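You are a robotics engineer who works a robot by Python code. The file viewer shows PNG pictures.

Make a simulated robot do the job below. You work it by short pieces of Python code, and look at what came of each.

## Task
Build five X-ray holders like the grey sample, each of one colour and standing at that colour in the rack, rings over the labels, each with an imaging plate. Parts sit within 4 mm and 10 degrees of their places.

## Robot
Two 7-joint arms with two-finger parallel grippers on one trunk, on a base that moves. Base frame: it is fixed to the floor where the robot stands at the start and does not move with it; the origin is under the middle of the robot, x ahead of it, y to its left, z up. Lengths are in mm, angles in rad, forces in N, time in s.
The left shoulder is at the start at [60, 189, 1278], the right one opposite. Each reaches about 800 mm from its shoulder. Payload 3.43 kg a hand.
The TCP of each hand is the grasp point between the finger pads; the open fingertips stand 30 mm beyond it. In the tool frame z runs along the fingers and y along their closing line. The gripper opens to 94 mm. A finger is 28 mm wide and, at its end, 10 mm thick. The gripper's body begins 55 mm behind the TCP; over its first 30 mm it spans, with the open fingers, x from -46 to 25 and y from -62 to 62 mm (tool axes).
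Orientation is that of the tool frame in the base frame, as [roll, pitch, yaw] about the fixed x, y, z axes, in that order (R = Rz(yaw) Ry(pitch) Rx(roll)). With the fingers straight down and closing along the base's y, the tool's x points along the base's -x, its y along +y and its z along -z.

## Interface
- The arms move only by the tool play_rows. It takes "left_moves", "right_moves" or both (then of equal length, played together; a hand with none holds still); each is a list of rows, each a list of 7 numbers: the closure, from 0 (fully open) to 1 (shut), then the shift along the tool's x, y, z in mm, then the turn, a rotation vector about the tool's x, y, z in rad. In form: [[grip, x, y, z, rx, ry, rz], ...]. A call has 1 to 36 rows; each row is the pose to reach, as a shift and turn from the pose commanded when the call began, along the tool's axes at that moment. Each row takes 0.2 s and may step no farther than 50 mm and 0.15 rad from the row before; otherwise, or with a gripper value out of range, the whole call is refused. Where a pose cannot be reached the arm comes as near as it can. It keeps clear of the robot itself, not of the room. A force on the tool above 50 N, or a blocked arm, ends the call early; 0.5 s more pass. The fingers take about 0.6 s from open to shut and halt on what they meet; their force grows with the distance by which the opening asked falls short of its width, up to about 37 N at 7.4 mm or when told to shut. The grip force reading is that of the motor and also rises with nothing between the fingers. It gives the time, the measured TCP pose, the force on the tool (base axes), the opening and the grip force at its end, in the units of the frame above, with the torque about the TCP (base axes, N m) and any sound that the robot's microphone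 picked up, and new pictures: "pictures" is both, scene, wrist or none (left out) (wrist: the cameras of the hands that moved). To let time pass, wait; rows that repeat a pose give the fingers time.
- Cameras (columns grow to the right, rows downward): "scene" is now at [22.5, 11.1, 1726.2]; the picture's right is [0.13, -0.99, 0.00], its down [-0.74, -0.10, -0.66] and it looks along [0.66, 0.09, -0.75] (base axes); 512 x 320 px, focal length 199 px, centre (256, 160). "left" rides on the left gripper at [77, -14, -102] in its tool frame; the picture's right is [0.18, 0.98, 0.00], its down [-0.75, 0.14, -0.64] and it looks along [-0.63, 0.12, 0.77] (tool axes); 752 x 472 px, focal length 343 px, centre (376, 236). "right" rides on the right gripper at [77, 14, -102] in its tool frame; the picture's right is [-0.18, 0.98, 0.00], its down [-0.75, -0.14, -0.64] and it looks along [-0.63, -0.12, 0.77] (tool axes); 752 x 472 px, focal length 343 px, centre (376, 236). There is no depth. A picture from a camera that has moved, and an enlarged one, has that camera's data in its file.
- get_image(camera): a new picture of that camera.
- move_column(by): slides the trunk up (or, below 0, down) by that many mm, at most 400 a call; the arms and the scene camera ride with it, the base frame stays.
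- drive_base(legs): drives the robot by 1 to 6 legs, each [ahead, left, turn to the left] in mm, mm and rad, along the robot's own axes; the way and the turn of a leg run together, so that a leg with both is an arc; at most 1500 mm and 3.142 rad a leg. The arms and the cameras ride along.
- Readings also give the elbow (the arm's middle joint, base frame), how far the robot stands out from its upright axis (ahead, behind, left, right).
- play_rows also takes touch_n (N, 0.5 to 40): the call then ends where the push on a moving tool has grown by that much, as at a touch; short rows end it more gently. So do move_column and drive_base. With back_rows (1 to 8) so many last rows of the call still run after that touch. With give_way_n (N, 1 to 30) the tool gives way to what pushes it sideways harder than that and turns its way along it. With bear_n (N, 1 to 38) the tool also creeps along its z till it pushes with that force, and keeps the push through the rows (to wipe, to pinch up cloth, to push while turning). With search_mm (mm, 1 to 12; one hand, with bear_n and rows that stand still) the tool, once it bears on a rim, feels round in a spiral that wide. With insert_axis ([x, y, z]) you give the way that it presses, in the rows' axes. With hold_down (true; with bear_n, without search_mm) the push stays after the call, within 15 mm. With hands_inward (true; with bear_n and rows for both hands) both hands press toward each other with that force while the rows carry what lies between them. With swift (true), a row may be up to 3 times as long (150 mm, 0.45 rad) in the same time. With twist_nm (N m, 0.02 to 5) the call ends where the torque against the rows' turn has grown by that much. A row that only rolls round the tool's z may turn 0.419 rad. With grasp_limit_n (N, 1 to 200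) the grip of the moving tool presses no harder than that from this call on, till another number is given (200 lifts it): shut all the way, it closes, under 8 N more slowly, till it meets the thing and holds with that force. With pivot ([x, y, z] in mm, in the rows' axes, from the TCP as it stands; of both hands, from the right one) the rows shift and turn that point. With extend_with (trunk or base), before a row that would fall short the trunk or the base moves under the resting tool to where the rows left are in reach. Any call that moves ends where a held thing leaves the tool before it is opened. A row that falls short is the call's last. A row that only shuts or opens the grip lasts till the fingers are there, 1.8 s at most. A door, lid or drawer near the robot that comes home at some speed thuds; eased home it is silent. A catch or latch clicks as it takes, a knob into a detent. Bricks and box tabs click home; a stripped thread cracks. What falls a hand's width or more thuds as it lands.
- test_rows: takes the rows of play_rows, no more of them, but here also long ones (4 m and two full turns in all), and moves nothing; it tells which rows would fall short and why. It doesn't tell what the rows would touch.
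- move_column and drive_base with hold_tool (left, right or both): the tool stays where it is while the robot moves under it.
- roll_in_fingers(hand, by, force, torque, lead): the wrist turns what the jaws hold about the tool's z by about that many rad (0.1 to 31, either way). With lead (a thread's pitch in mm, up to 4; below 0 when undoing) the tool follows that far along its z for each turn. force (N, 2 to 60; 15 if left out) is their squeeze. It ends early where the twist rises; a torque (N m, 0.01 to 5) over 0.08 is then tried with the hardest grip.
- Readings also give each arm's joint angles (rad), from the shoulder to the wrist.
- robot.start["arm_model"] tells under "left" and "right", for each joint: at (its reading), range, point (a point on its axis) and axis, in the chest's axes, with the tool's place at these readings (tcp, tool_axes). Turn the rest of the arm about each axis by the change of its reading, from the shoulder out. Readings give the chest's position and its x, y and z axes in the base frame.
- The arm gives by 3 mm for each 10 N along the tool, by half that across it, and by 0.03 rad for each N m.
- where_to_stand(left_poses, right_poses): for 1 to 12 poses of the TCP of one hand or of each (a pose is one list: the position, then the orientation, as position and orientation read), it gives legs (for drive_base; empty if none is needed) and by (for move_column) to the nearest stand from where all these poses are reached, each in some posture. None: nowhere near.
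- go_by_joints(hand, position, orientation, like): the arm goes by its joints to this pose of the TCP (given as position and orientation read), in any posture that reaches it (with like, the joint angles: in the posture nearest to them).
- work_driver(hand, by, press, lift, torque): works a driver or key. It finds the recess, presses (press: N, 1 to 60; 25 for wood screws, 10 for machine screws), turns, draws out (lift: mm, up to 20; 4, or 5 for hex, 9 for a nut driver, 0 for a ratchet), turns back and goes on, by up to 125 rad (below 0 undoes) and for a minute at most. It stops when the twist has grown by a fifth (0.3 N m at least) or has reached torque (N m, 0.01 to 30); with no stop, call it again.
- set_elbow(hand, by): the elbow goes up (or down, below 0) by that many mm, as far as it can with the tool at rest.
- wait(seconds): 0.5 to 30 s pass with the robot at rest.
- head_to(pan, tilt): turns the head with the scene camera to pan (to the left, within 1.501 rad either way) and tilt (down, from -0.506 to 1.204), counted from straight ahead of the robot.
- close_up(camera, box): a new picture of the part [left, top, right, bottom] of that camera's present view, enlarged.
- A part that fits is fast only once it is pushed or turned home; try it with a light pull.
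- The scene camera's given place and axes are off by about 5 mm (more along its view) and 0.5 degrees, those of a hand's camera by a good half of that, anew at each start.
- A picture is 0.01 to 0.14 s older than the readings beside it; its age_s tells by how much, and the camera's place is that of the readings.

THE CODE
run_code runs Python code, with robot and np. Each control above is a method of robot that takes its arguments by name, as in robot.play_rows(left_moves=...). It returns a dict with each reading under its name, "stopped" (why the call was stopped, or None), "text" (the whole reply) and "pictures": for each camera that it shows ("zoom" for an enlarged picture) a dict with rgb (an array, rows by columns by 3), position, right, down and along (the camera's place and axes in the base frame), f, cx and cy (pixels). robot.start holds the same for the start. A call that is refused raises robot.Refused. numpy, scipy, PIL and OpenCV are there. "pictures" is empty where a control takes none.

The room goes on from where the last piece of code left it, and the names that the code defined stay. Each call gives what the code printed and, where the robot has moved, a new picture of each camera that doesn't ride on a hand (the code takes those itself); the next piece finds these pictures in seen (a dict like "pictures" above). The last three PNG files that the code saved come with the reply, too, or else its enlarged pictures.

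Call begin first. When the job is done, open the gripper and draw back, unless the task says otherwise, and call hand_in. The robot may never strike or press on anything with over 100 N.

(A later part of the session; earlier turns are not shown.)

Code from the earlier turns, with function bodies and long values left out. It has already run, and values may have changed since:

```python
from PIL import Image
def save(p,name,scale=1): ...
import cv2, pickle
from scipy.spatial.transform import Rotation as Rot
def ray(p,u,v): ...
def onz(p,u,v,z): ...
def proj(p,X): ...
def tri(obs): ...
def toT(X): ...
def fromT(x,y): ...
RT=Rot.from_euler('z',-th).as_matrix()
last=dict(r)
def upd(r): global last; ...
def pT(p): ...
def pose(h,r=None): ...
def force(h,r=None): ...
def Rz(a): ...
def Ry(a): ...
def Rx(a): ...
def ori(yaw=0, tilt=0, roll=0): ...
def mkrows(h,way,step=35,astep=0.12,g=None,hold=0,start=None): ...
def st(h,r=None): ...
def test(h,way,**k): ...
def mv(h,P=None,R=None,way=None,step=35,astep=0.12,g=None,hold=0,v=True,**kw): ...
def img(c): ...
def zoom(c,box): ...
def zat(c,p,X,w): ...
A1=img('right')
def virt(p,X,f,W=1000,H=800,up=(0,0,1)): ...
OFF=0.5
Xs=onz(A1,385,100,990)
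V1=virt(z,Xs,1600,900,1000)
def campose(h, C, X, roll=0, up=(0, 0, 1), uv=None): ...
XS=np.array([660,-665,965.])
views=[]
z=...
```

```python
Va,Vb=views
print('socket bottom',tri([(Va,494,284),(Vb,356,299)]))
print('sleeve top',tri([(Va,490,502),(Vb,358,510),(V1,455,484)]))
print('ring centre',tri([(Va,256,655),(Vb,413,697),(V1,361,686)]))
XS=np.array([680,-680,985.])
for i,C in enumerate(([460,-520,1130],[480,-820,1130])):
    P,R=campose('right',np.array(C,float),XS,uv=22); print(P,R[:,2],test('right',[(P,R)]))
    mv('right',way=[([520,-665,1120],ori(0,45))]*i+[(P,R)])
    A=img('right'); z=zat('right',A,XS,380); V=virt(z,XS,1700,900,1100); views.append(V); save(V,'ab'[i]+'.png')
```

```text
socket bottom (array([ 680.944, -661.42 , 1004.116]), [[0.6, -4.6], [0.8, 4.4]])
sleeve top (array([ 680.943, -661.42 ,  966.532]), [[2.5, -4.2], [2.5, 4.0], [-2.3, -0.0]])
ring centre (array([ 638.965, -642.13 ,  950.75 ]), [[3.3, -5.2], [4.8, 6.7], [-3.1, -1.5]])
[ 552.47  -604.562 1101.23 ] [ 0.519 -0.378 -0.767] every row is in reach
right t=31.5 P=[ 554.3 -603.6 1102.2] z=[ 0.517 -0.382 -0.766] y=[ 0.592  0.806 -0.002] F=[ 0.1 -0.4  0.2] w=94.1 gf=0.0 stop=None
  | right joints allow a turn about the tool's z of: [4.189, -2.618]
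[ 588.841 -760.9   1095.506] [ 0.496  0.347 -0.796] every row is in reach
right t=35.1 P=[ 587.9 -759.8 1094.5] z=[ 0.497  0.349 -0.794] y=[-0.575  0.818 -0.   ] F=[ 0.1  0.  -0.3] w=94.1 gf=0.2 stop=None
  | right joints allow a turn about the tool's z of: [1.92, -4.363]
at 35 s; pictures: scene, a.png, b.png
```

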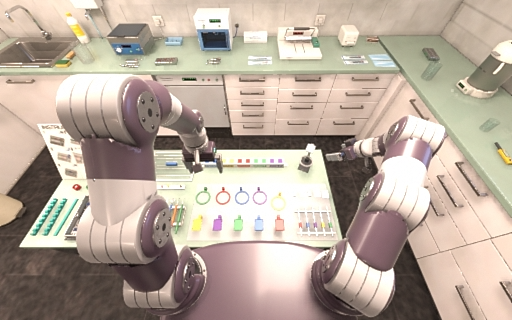

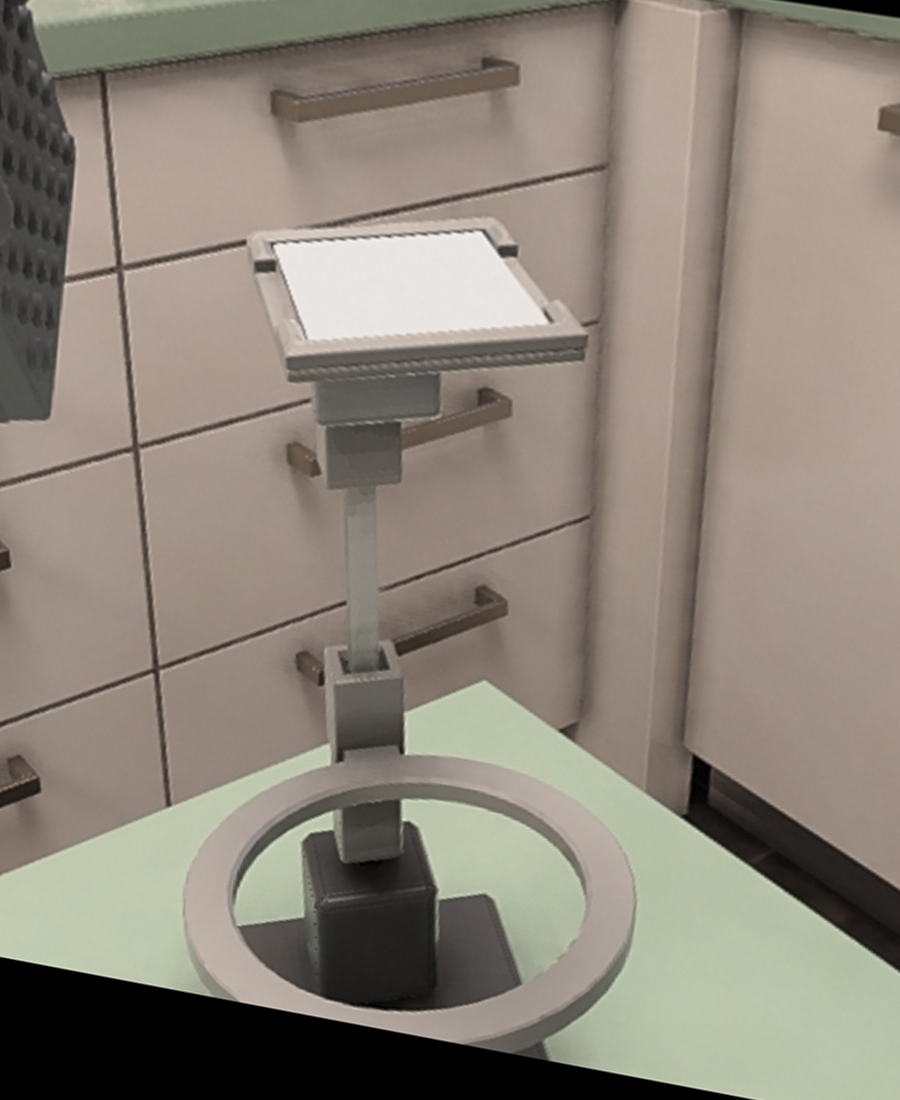

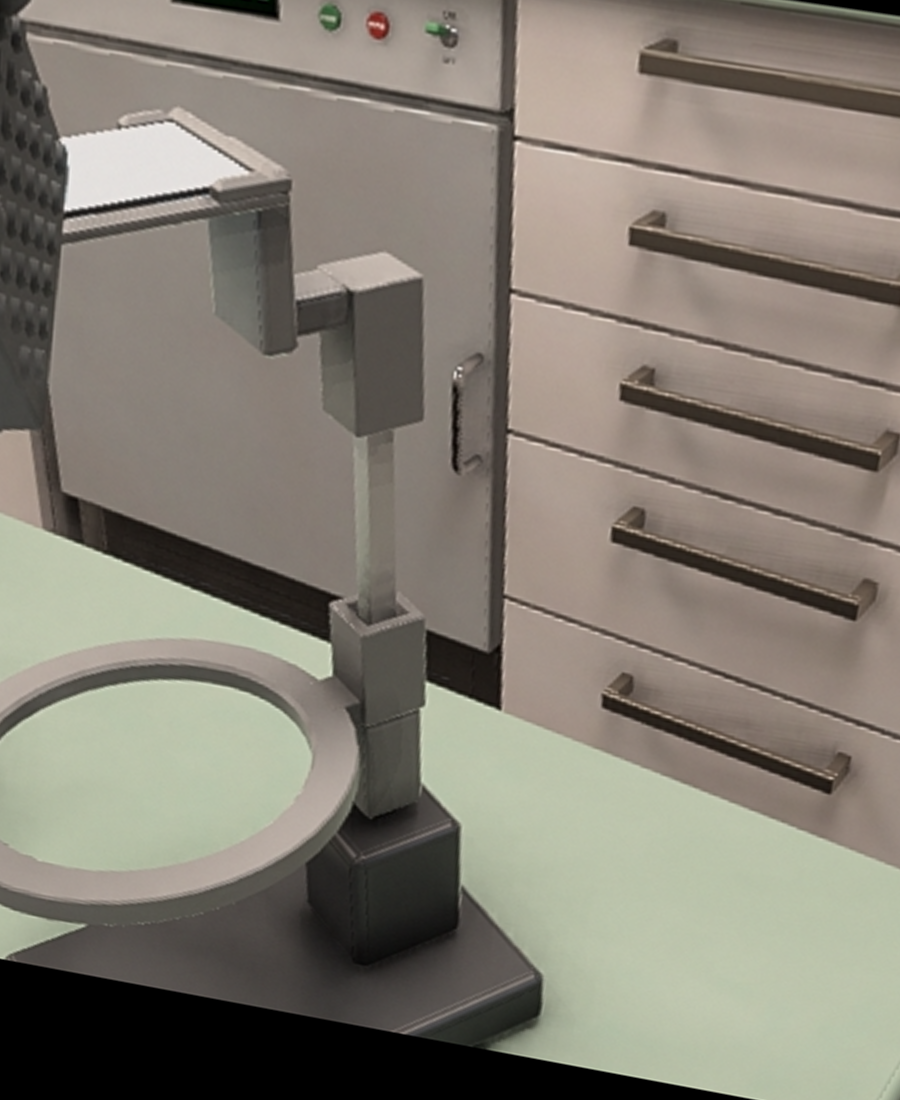

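```python
def ortho(p,x0,x1,y0,y1,z,s):
    # top view: up=+x, left=+y
    xs=x1-(np.arange(int((x1-x0)*s))+.5)/s; ys=y1-(np.arange(int((y1-y0)*s))+.5)/s
    Y,X=np.meshgrid(ys,xs); uv=proj(p,np.stack([X,Y,np.full_like(X,z)],-1)).astype(np.float32)
    return cv2.remap(np.ascontiguousarray(p['rgb']).astype(np.uint8),uv[...,0]-OFF,uv[...,1]-OFF,cv2.INTER_CUBIC)
def gridded(im,x0,x1,y0,y1,s,d=20):
    im=im.copy()
    for x in range(int(np.ceil(x0/d))*d,int(x1)+1,d):
        v=int((x1-x)*s); cv2.line(im,(0,v),(12,v),(255,0,0),1); cv2.putText(im,str(x),(14,v+4),0,0.4,(255,0,0),1)
        for y in range(int(np.ceil(y0/d))*d,int(y1)+1,d):
            u=int((y1-y)*s); cv2.drawMarker(im,(u,v),(0,0,0),0,4,1)
    for y in range(int(np.ceil(y0/d))*d,int(y1)+1,d):
        u=int((y1-y)*s); cv2.line(im,(u,0),(u,12),(255,0,0),1); cv2.putText(im,str(y),(u-16,24),0,0.4,(255,0,0),1)
    return im
def osave(p,x0,x1,y0,y1,z,s,name,d=20):
    Image.fromarray(gridded(ortho(p,x0,x1,y0,y1,z,s),x0,x1,y0,y1,s,d)).save(name)
mv('right',way=[([500,-700,1130],ori(0,20)),([350,-660,1040],ori(0,-12))])
B1=img('right'); save(B1,'a.png',1.5); osave(B1,240,500,-780,-480,892,4,'b.png')
```

```text
right t=37.2 P=[ 429.8 -680.6 1089.5] z=[ 0.101  0.005 -0.995] y=[0.002 1.    0.006] F=[-0.2 -0.5 -0.5] w=94.1 gf=0.1 stop=None
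  | right hand out of reach, approached as far as the arm can: row 9 (row 9: joint 5 at its end (1 is at the shoulder); short by 6.0 mm and 0.035 rad) / right joints allow a turn about the tool's z of: [0.349, -5.585]
at 37 s; pictures: scene, a.png, b.png
```

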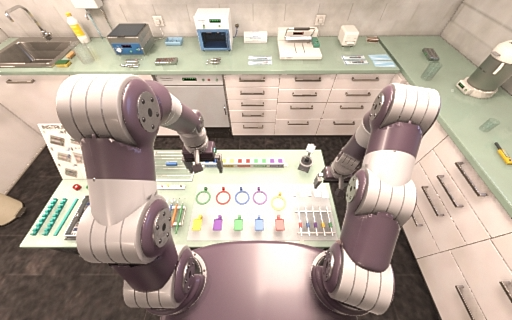

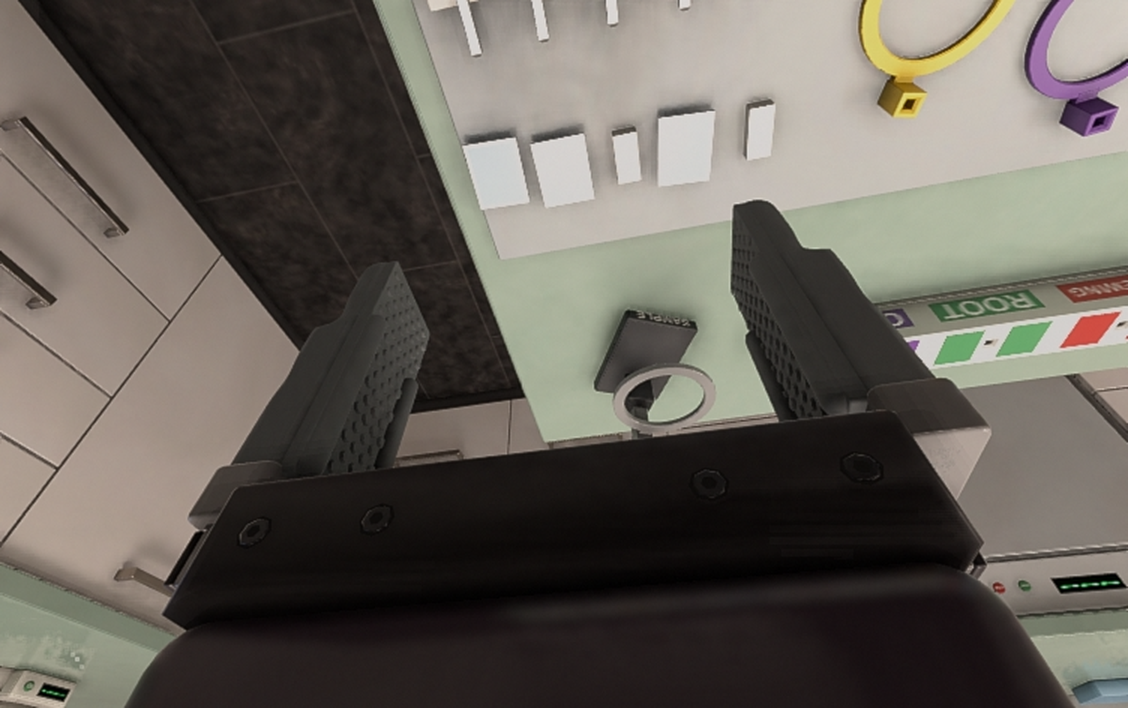

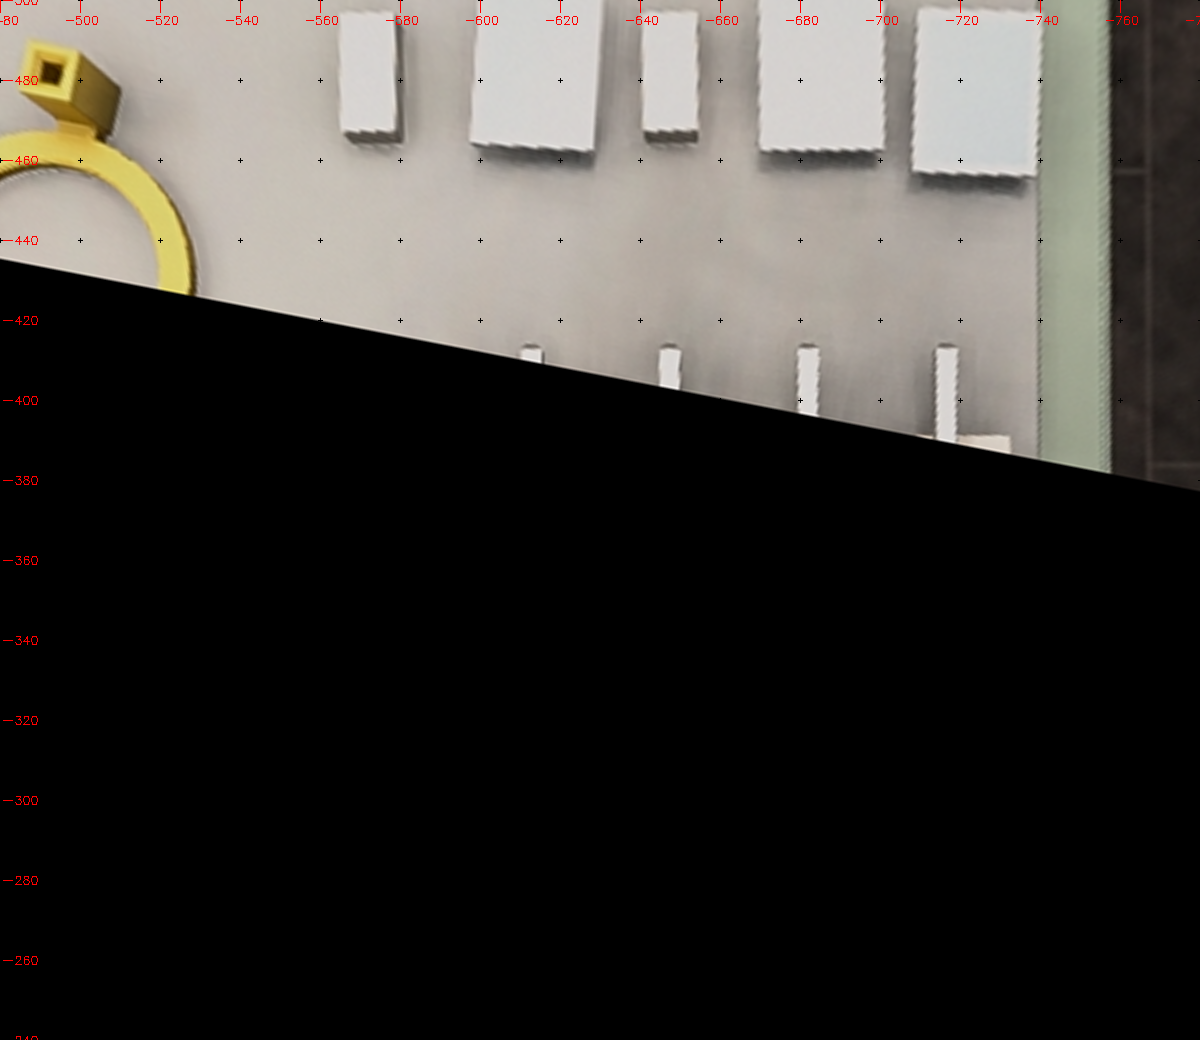

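```python
print(last['right_joint angles'],last['left_joint angles'],last['chest position'],last['chest axes'])
AM=robot.start['arm_model']
def chest(r=None):
    r=r or last
    return RT@np.array(r['chest position']), RT@np.array(r['chest axes']).T
def fk(h,q,ch=None,full=False):
    m=AM[h]; R=np.eye(3); t=np.zeros(3); pts=[];axs=[]
    for i in range(7):
        a=np.array(m['axis'][i]); a=a/np.linalg.norm(a); p=np.array(m['point'][i])
        pts.append(R@p+t); axs.append(R@a)
        Ri=Rot.from_rotvec(a*(q[i]-m['at'][i])).as_matrix()
        t=t+R@(p-Ri@p); R=R@Ri
    P=R@np.array(m['tcp'])+t; Rt=R@np.array(m['tool_axes']).T
    c,C=ch or chest()
    if full: return c+C@P,C@Rt,[c+C@p for p in pts],[C@a for a in axs]
    return c+C@P,C@Rt
for h in('left','right'):
    P,R=fk(h,last[h+'_joint angles']); P2,R2=pose(h); print(P-P2,Rot.from_matrix(R.T@R2).as_rotvec())
def ik(h,P,R,q0,ch=None,it=100):
    q=np.array(q0,float); lo,hi=np.array(AM[h]['range']).T
    for k in range(it):
        Pc,Rc,pts,axs=fk(h,q,ch,True)
        e=np.r_[(np.array(P)-Pc)/300,Rot.from_matrix(R@Rc.T).as_rotvec()]
        if np.linalg.norm(e)<1e-3: break
        J=np.array([np.r_[np.cross(a,Pc-p)/300,a] for p,a in zip(pts,axs)]).T
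        act=np.ones(7)
        for _ in range(3):
            Ja=J*act; dq=Ja.T@np.linalg.solve(Ja@Ja.T+1e-3*np.eye(6),e)
            bad=((q<=lo+0.021)&(dq<0))|((q>=hi-0.021)&(dq>0))
            if not bad.any(): break
            act[bad]=0
        dq*=min(1,0.3/np.abs(dq).max()); q=np.clip(q+dq,lo+.02,hi-.02)
    return q,np.linalg.norm(e)
def gbj(h,P,R,like=None):
    kw=dict(hand=h,position=list(map(float,RT.T@np.array(P,float))),orientation=list(map(float,Rot.from_matrix(RT.T@R).as_euler('xyz'))))
    if like is not None: kw['like']=list(map(float,like))
    r=upd(robot.go_by_joints(**kw)); print(st(h),r[h+'_joint angles']); return r
print(ik('right',[350,-660,1100],ori(0,0),AM['right']['at']))
print(ik('right',[350,-660,1040],ori(0,-12),AM['right']['at']))
print(ik('right',[640,-400,1100],ori(0,0),AM['right']['at']))
print(ik('right',[640,-400,960],ori(0,90),AM['right']['at']))
```

```text
[0.307, 0.899, -0.178, 2.215, -2.836, -0.115, 2.541] [-0.014, 0.283, 0.257, 1.965, 0.0, 0.637, 0.014] [353.6, -168.9, 1356.1] [[0.4686, 0.8834, -0.0016], [-0.8834, 0.4686, 0.0002], [0.001, 0.0013, 1.0]]
[-1.412  0.073  0.347] [ 0.001  0.001 -0.   ]
[-1.907 -0.455  0.262] [-0.  0. -0.]
(array([ 0.292,  0.486,  0.401,  2.145, -0.003,  0.109, -0.283]), np.float64(8.767026292362427e-05))
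(array([ 0.255,  0.748,  0.394,  1.915, -0.181,  0.291, -0.07 ]), np.float64(0.0004376254709609044))
(array([-0.304,  1.275, -0.03 ,  0.91 , -0.001,  0.94 ,  0.311]), np.float64(0.08700791225129485))
(array([-0.459,  2.685, -0.434,  0.055, -2.53 ,  0.885,  2.701]), np.float64(0.08089059002867073))
at 37 s; pictures: none, as the robot has not moved
```

```python
mv('right',[430,-680,1170],ori(0,10))
q,e=ik('right',[350,-660,1150],ori(0,0),AM['right']['at'])
gbj('right',[350,-660,1150],ori(0,0),q)
mv('right',[350,-660,1040],ori(0,-15))
B2=img('right'); save(B2,'a.png',1.5); osave(B2,240,520,-780,-480,892,4,'b.png')
```

```text
right t=38.4 P=[ 431.3 -679.9 1142.8] z=[ 0.142  0.007 -0.99 ] y=[-0.005  1.     0.007] F=[ 0.5 -0.4  0.4] w=94.1 gf=0.0 stop=None
  | right hand out of reach, approached as far as the arm can: row 3 (row 3: joint 5 at its end (1 is at the shoulder); short by 27.0 mm and 0.017 rad) / right joints allow a turn about the tool's z of: [0.349, -5.411]
right t=41.9 P=[ 350.  -659.3 1150.9] z=[ 0.001  0.001 -1.   ] y=[-0.001  1.     0.001] F=[ 1.4 -0.  -0.3] w=94.1 gf=0.1 stop=None [0.295, 0.456, 0.108, 2.339, 0.003, 0.237, -0.293]
right t=43.2 P=[ 350.9 -661.8 1035.8] z=[-0.262 -0.002 -0.965] y=[ 0.003  1.    -0.003] F=[ 0.8 -0.2  0.5] w=94.1 gf=0.1 stop=None
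  | right joints allow a turn about the tool's z of: [2.967, -2.967]
at 43 s; pictures: scene, a.png, b.png
```

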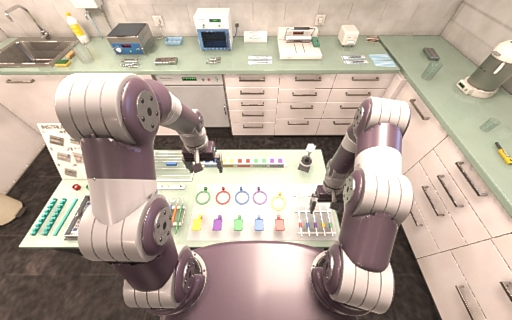

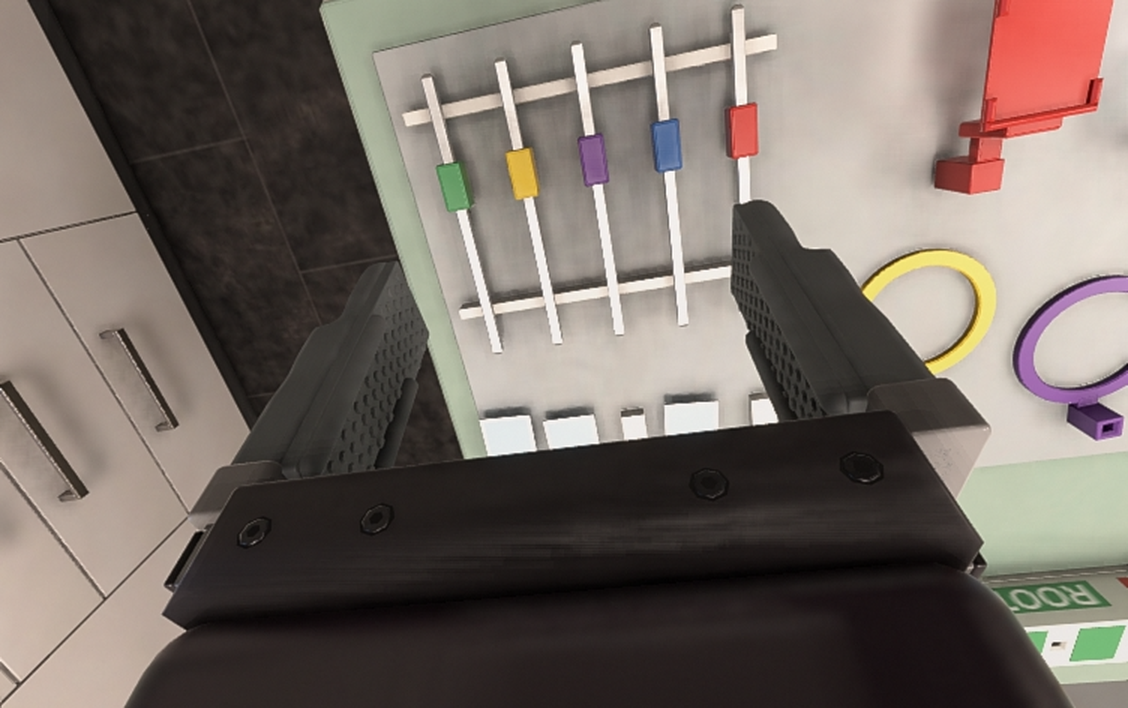

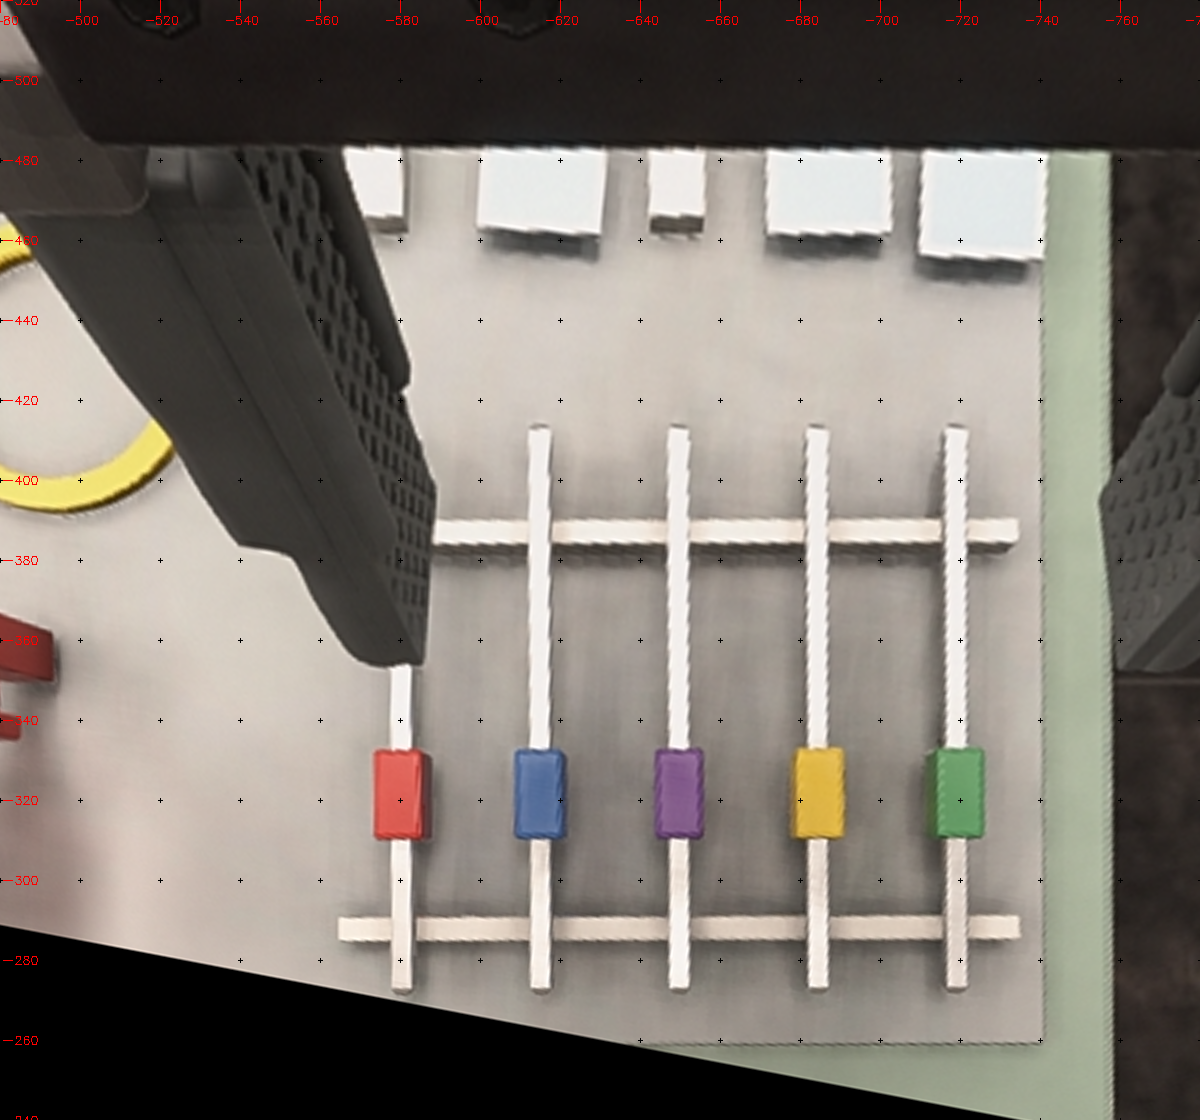

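```python
mv('left',[330,-130,1200],ori(0,0))
mv('right',way=[([360,-600,1090],ori(0,-15)),([370,-430,1090],ori(0,-15))])
B3=img('right'); save(B3,'a.png',1.5); osave(B3,240,560,-600,-260,888,3.4,'b.png')
```

```text
left t=44.9 P=[ 330.9 -129.4 1197.6] z=[-0.001  0.003 -1.   ] y=[0.004 1.    0.003] F=[ 0.1 -0.   0.1] w=94.1 gf=0.1 stop=None
  | left joints allow a turn about the tool's z of: [2.618, -3.142]
right t=47.7 P=[ 371.9 -425.4 1092.2] z=[-0.265  0.003 -0.964] y=[-0.001  1.     0.003] F=[ 0.1  0.3 -0.4] w=94.1 gf=0.0 stop=None
  | right joints allow a turn about the tool's z of: [2.793, -3.142]
at 48 s; pictures: scene, a.png, b.png
```

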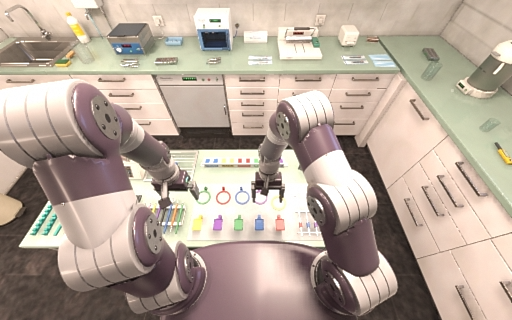

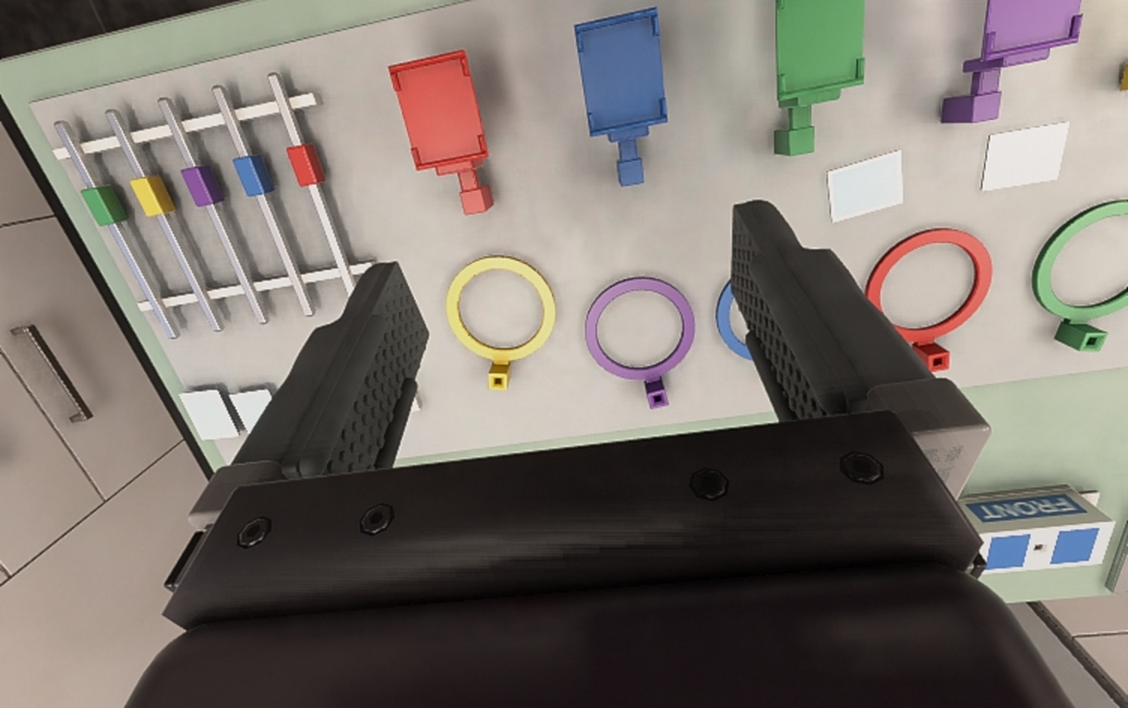

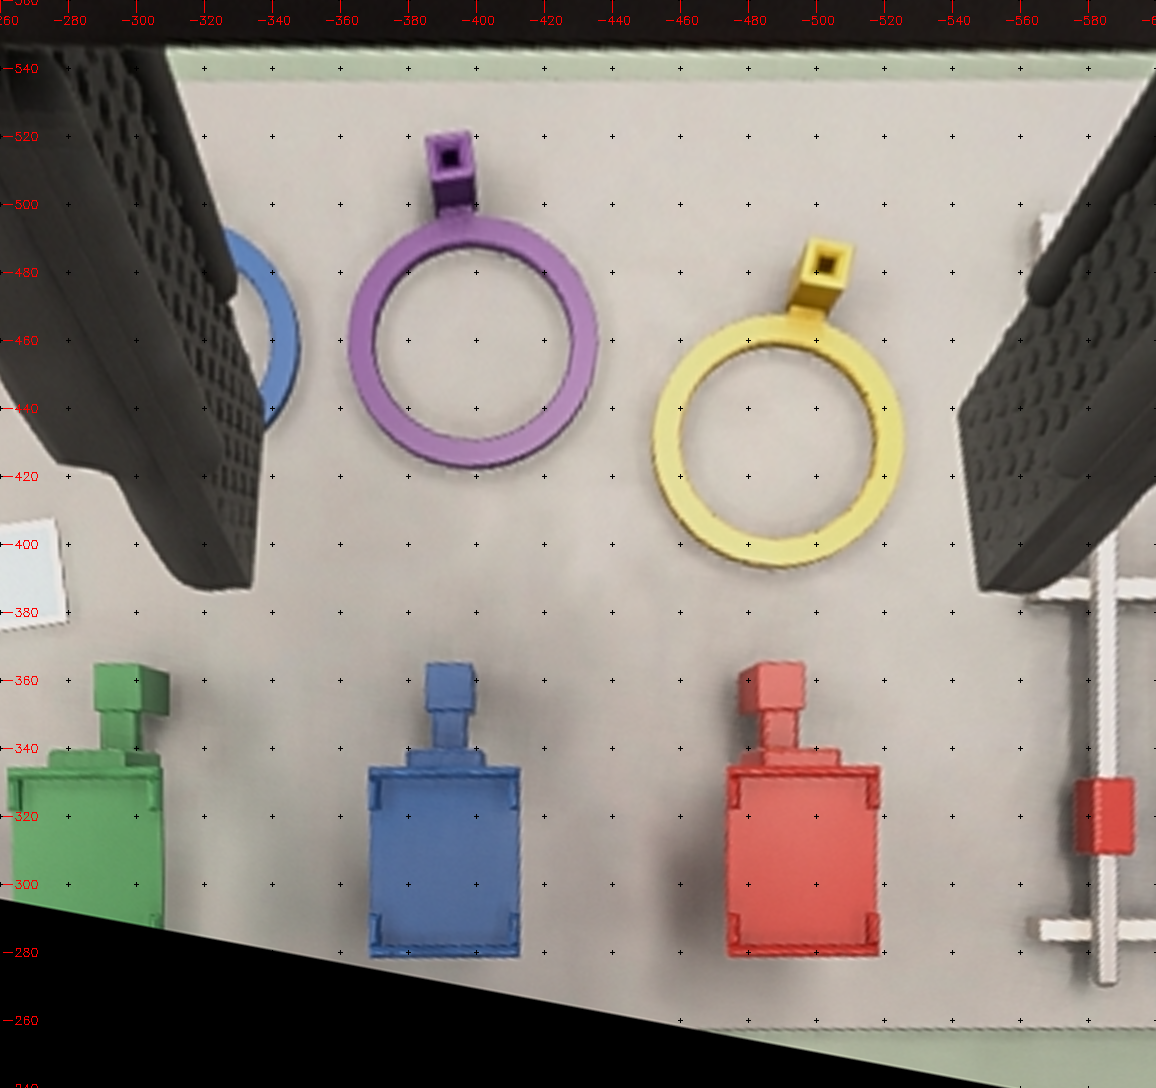

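```python
mv('right',[370,-560,1110],ori(0,-10))
mv('left',[370,-200,1090],ori(0,-15))
B4=img('left'); save(B4,'a.png',1.5); osave(B4,240,560,-380,-40,888,3.4,'b.png')
```

```text
right t=49.2 P=[ 370.8 -563.6 1109.6] z=[-0.166  0.002 -0.986] y=[-0.002  1.     0.003] F=[ 0.1  0.  -0.6] w=94.1 gf=0.1 stop=None
  | right joints allow a turn about the tool's z of: [2.967, -2.967]
left t=50.5 P=[ 370.9 -199.9 1091.8] z=[-0.26  -0.    -0.966] y=[-0.003  1.     0.001] F=[ 0.1 -0.  -0.2] w=94.1 gf=0.0 stop=None
  | left joints allow a turn about the tool's z of: [2.967, -2.967]
at 50 s; pictures: scene, a.png, b.png
```

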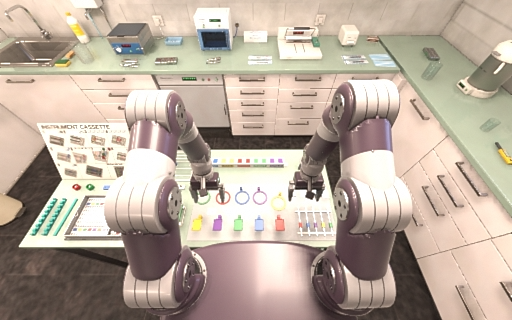

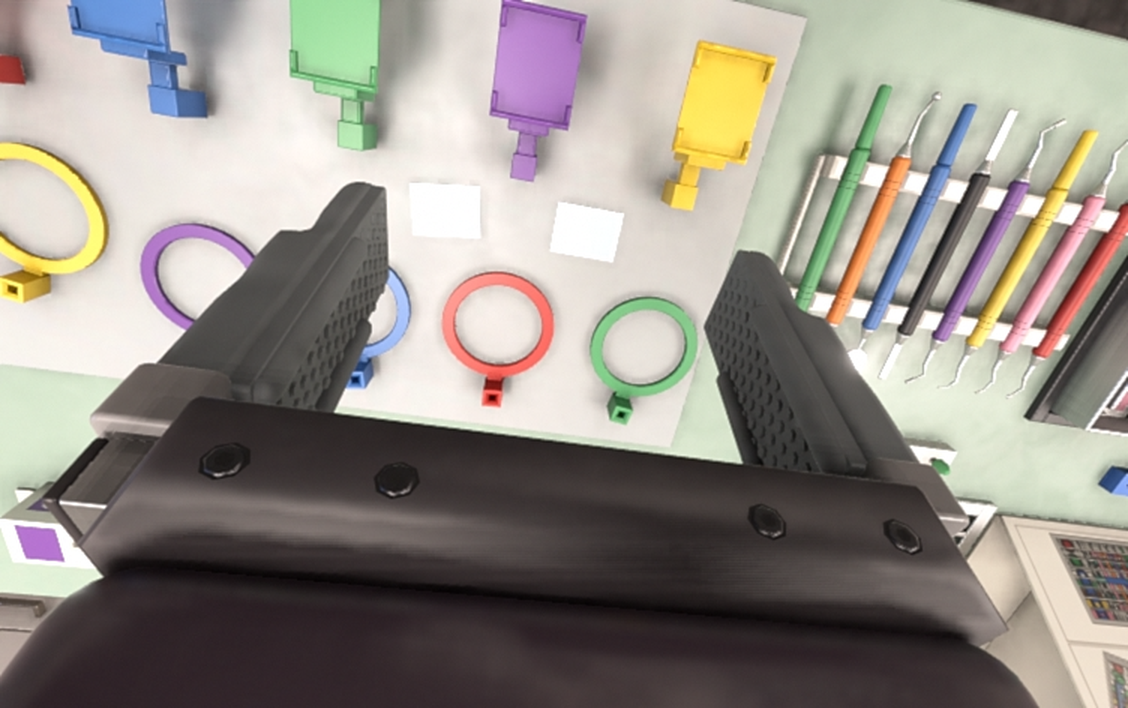

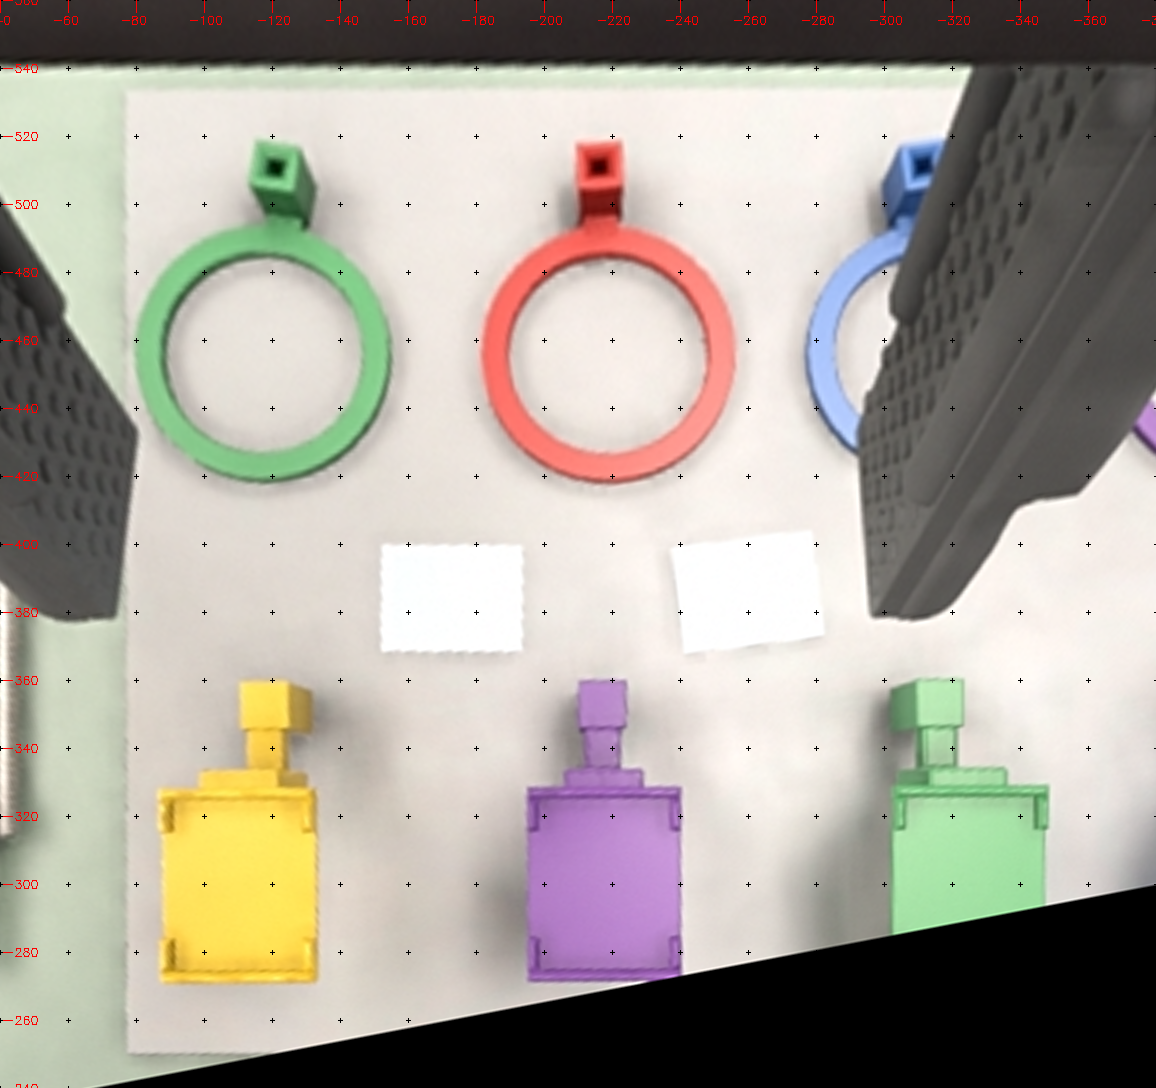

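```python
mv('left',[580,-250,1050],ori(0,10))
B5=img('left'); save(B5,'a.png',1.5)
mv('right',way=[([450,-520,1110],ori(0,5)),([560,-470,1070],ori(0,10))])
B6=img('right'); save(B6,'b.png',1.5)
```

```text
left t=52.4 P=[ 578.1 -252.3 1051.2] z=[ 0.174  0.001 -0.985] y=[-0.004  1.     0.001] F=[ 0.6  1.2 -0.1] w=94.1 gf=0.1 stop=None
  | left joints allow a turn about the tool's z of: [3.142, -2.793]
right t=54.3 P=[ 561.9 -467.3 1067.6] z=[ 0.165 -0.003 -0.986] y=[-0.001  1.    -0.004] F=[-0.4  0.7 -0.4] w=94.1 gf=0.1 stop=None
  | right joints allow a turn about the tool's z of: [2.618, -3.316]
at 54 s; pictures: scene, a.png, b.png
```

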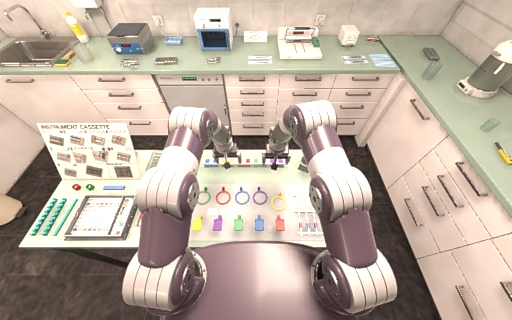

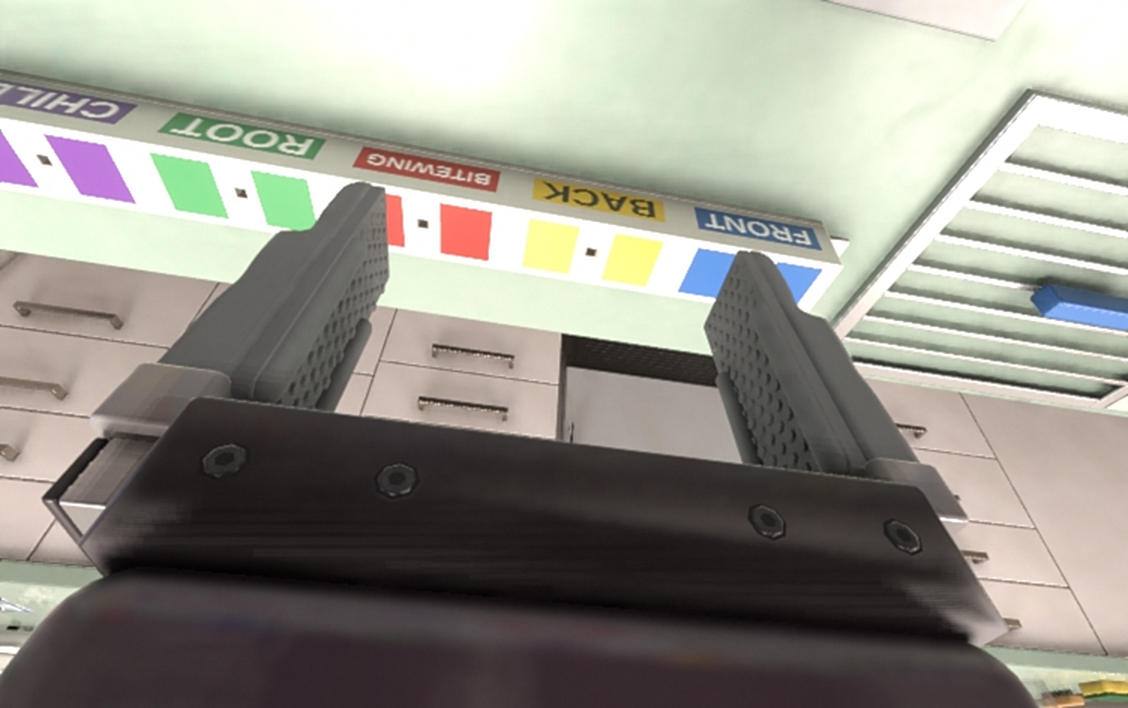

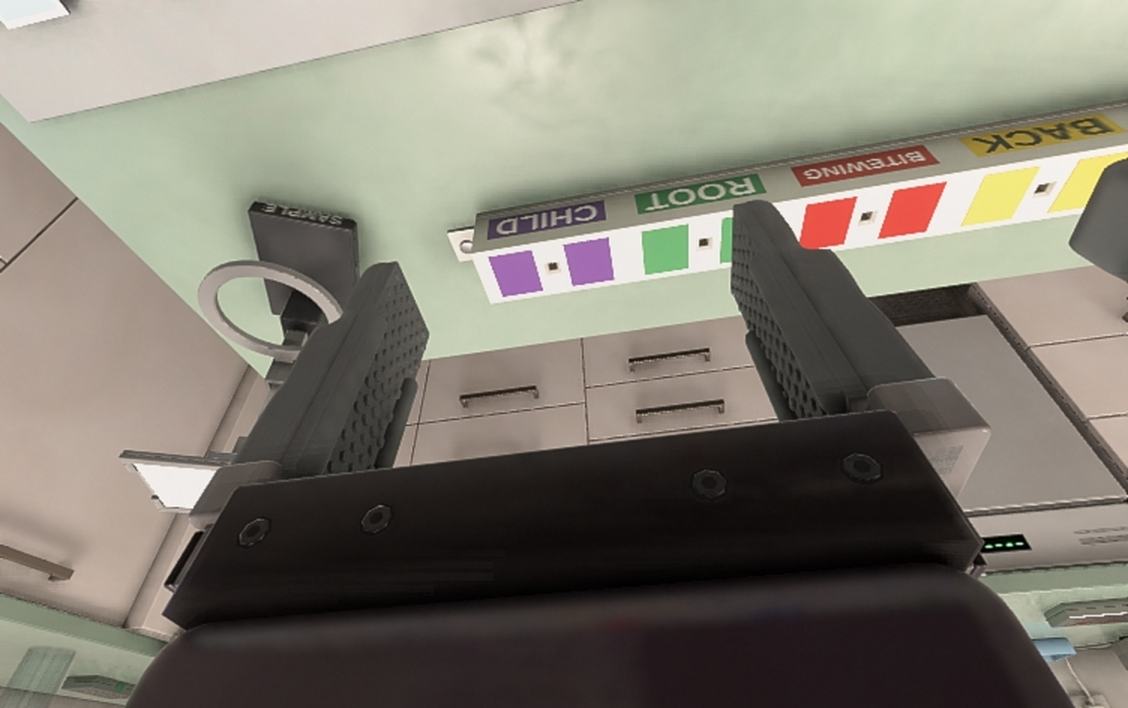

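```python
print('red',tri([(B5,423/1.5,224/1.5),(B6,867/1.5,217/1.5)]))
print('yellow',tri([(B5,591/1.5,252/1.5),(B6,1044/1.5,189/1.5)]))
print('green',tri([(B5,241/1.5,193/1.5),(B6,704/1.5,243/1.5)]))
print('purple',tri([(B5,44/1.5,160/1.5),(B6,553/1.5,267/1.5)]))
c,C=chest(); print(c)
for h,p in(('left',B5),('right',B6)):
    P,R=pose(h); print(R.T@(p['position']-P),R.T@p['right'],R.T@p['down'],R.T@p['along'])
keys={'rodpick':('right',[330,-710,915],ori(0,-40)),'rodpick2':('right',[330,-580,915],ori(0,-40)),'rodins':('right',[660,-170,980],ori(0,50)),'rodins2':('right',[660,-490,980],ori(0,50)),
'blk':('right',[350,-480,930],ori(0,0)),'blk2':('right',[350,-120,930],ori(0,0)),'blkL':('left',[350,-120,930],ori(0,0)),'top':('right',[680,-490,1100],ori(0,0)),'top2':('right',[680,-330,1100],ori(0,0)),'top3':('right',[680,-170,1100],ori(0,0)),'top4':('right',[640,-170,1120],ori(0,0))}
for dx in(0,60,100,140):
  for dz in(-60,0,55):
    s=''
    for k,(h,P,R) in keys.items():
        q,e=ik(h,P,R,AM[h]['at'],(c+[dx,0,dz],C)); s+=f' {k}:{"ok" if e<2e-3 else "--"}({q[3]:.2f},{q[5]:.2f})'
    print(dx,dz,s)
```

```text
red (array([ 657.516, -314.672,  921.001]), [[-0.4, 2.3], [-0.0, -2.3]])
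yellow (array([ 657.927, -226.589,  920.192]), [[-0.6, 2.6], [0.2, -2.8]])
green (array([ 656.37, -401.71,  922.57]), [[-0.2, 2.4], [-0.2, -2.1]])
purple (array([ 655.363, -487.207,  924.123]), [[-0.1, 2.2], [-0.2, -1.7]])
[  20.557 -389.168 1354.5  ]
[  77.666  -14.731 -102.18 ] [ 0.184  0.983 -0.   ] [-0.754  0.141 -0.642] [-0.631  0.119  0.767]
[  78.091   14.447 -101.856] [-0.183  0.983  0.001] [-0.753 -0.139 -0.643] [-0.632 -0.118  0.766]
0 -60  rodpick:ok(1.45,0.91) rodpick2:ok(1.53,0.84) rodins:--(0.29,0.69) rodins2:ok(0.05,0.17) blk:ok(1.91,-0.10) blk2:ok(0.94,0.77) blkL:ok(1.84,-0.08) top:--(1.03,0.94) top2:--(0.93,0.94) top3:--(0.78,0.94) top4:--(0.88,0.94)
0 0  rodpick:ok(1.28,0.90) rodpick2:ok(1.36,0.83) rodins:--(0.42,0.54) rodins2:ok(0.07,0.21) blk:ok(1.75,-0.15) blk2:ok(0.74,0.79) blkL:ok(1.67,-0.14) top:--(0.88,0.94) top2:--(0.79,0.94) top3:--(0.65,0.94) top4:--(0.75,0.94)
0 55  rodpick:ok(1.08,0.93) rodpick2:ok(1.16,0.86) rodins:--(0.32,0.56) rodins2:ok(0.11,0.26) blk:ok(1.58,-0.17) blk2:--(0.27,0.94) blkL:ok(1.50,-0.15) top:--(0.92,0.94) top2:--(0.84,0.94) top3:--(0.72,0.94) top4:--(0.81,0.94)
60 -60  rodpick:ok(1.63,0.72) rodpick2:ok(1.71,0.64) rodins:ok(0.30,0.68) rodins2:ok(0.43,0.33) blk:ok(2.04,-0.28) blk2:ok(1.12,0.64) blkL:ok(1.96,-0.25) top:--(1.17,0.94) top2:--(1.06,0.94) top3:--(0.87,0.94) top4:--(0.99,0.94)
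60 0  rodpick:ok(1.46,0.71) rodpick2:ok(1.54,0.62) rodins:--(0.37,0.68) rodins2:ok(0.25,0.37) blk:ok(1.86,-0.34) blk2:ok(0.95,0.63) blkL:ok(1.78,-0.31) top:ok(1.02,0.93) top2:--(0.90,0.94) top3:--(0.74,0.94) top4:--(0.85,0.94)
60 55  rodpick:ok(1.28,0.73) rodpick2:ok(1.36,0.64) rodins:--(0.44,0.58) rodins2:ok(0.07,0.37) blk:ok(1.68,-0.35) blk2:ok(0.74,0.67) blkL:ok(1.60,-0.33) top:ok(0.94,0.88) top2:--(0.95,0.94) top3:--(0.80,0.94) top4:--(0.90,0.94)
100 -60  rodpick:ok(1.72,0.62) rodpick2:ok(1.82,0.50) rodins:ok(0.30,0.69) rodins2:ok(0.73,0.48) blk:ok(2.10,-0.40) blk2:ok(1.20,0.57) blkL:ok(2.02,-0.37) top:ok(1.31,0.87) top2:--(1.15,0.94) top3:--(0.94,0.94) top4:--(1.06,0.94)
100 0  rodpick:ok(1.54,0.60) rodpick2:ok(1.65,0.49) rodins:ok(0.15,0.70) rodins2:ok(0.51,0.52) blk:ok(1.91,-0.46) blk2:ok(1.05,0.55) blkL:ok(1.82,-0.43) top:ok(1.27,0.77) top2:--(1.08,0.94) top3:--(0.80,0.94) top4:--(0.91,0.94)
100 55  rodpick:ok(1.36,0.62) rodpick2:ok(1.47,0.50) rodins:--(0.29,0.71) rodins2:ok(0.26,0.51) blk:ok(1.73,-0.46) blk2:ok(0.89,0.57) blkL:ok(1.63,-0.44) top:ok(1.20,0.70) top2:ok(0.85,0.94) top3:--(0.85,0.94) top4:--(0.96,0.94)
140 -60  rodpick:ok(1.77,0.53) rodpick2:ok(1.93,0.36) rodins:ok(0.29,0.72) rodins2:ok(0.92,0.59) blk:ok(2.14,-0.52) blk2:ok(1.26,0.52) blkL:ok(2.06,-0.48) top:ok(1.51,0.75) top2:ok(1.22,0.93) top3:--(1.01,0.94) top4:--(1.12,0.94)
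140 0  rodpick:ok(1.56,0.53) rodpick2:ok(1.77,0.34) rodins:ok(0.11,0.72) rodins2:--(0.65,0.62) blk:ok(1.94,-0.57) blk2:ok(1.13,0.50) blkL:ok(1.85,-0.54) top:ok(1.46,0.63) top2:ok(1.18,0.83) top3:--(0.86,0.94) top4:--(0.97,0.94)
140 55  rodpick:ok(1.34,0.55) rodpick2:ok(1.64,0.35) rodins:ok(0.10,0.73) rodins2:--(0.33,0.60) blk:ok(1.75,-0.57) blk2:ok(1.03,0.50) blkL:ok(1.65,-0.55) top:ok(1.39,0.55) top2:ok(1.11,0.76) top3:--(0.91,0.94) top4:--(1.02,0.94)
at 54 s; pictures: none, as the robot has not moved
```

```python
for i in range(3):
    r=upd(robot.wait(seconds=0.5)); print(r['left_position'],r['left_orientation'],r['right_position'],r['robot x, y, heading'],r['chest position'])
mv('right',[450,-560,1120],ori(0,0))
way=[([450,-200,1100],ori(0,0)),([420,-200,1080],ori(-80,0)),([380,-220,1080],ori(-130,20))]
print(test('left',way))
mv('left',way=way)
B7=img('left'); V=virt(B7,B7['position']+B7['along']*100+[0,0,-30],380,1000,700); save(V,'a.png')
for i in range(3):
    r=upd(robot.wait(seconds=0.5)); print(r['left_position'],r['left_orientation'],img('left')['position'])
```

```text
[496.1, 391.8, 1051.4] [-3.141, 0.174, -2.061] [678.1, 272.8, 1067.2] [350.0, -170.4, 1.084] [352.3, -166.9, 1354.4]
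[496.1, 391.5, 1051.5] [3.14, 0.174, -2.061] [679.5, 271.8, 1067.1] [350.0, -170.4, 1.084] [354.0, -167.3, 1355.4]
[496.1, 391.5, 1051.5] [3.14, 0.174, -2.061] [679.4, 271.7, 1067.1] [350.0, -170.4, 1.084] [354.0, -167.3, 1355.4]
right t=57.7 P=[ 448.6 -557.5 1119.6] z=[ 0.003  0.004 -1.   ] y=[-0.003  1.     0.004] F=[-0.5  0.4  0.8] w=94.1 gf=0.0 stop=None
  | right joints allow a turn about the tool's z of: [2.967, -2.967]
every row is in reach
left t=63.1 P=[ 380.9 -218.7 1079. ] z=[-0.219 -0.266 -0.939] y=[ 0.763 -0.646  0.005] F=[-1.  -0.1  0.6] w=94.1 gf=0.0 stop=None
  | left joints allow a turn about the tool's z of: [0.175, -5.76]
[372.7, 232.1, 1079.2] [3.137, 0.354, 1.945] [ 439.408 -125.48  1148.1  ]
[372.8, 232.1, 1079.2] [3.137, 0.354, 1.945] [ 439.455 -125.568 1148.1  ]
[372.8, 232.1, 1079.2] [3.137, 0.354, 1.945] [ 439.455 -125.568 1148.2  ]
at 65 s; pictures: scene, a.png
```

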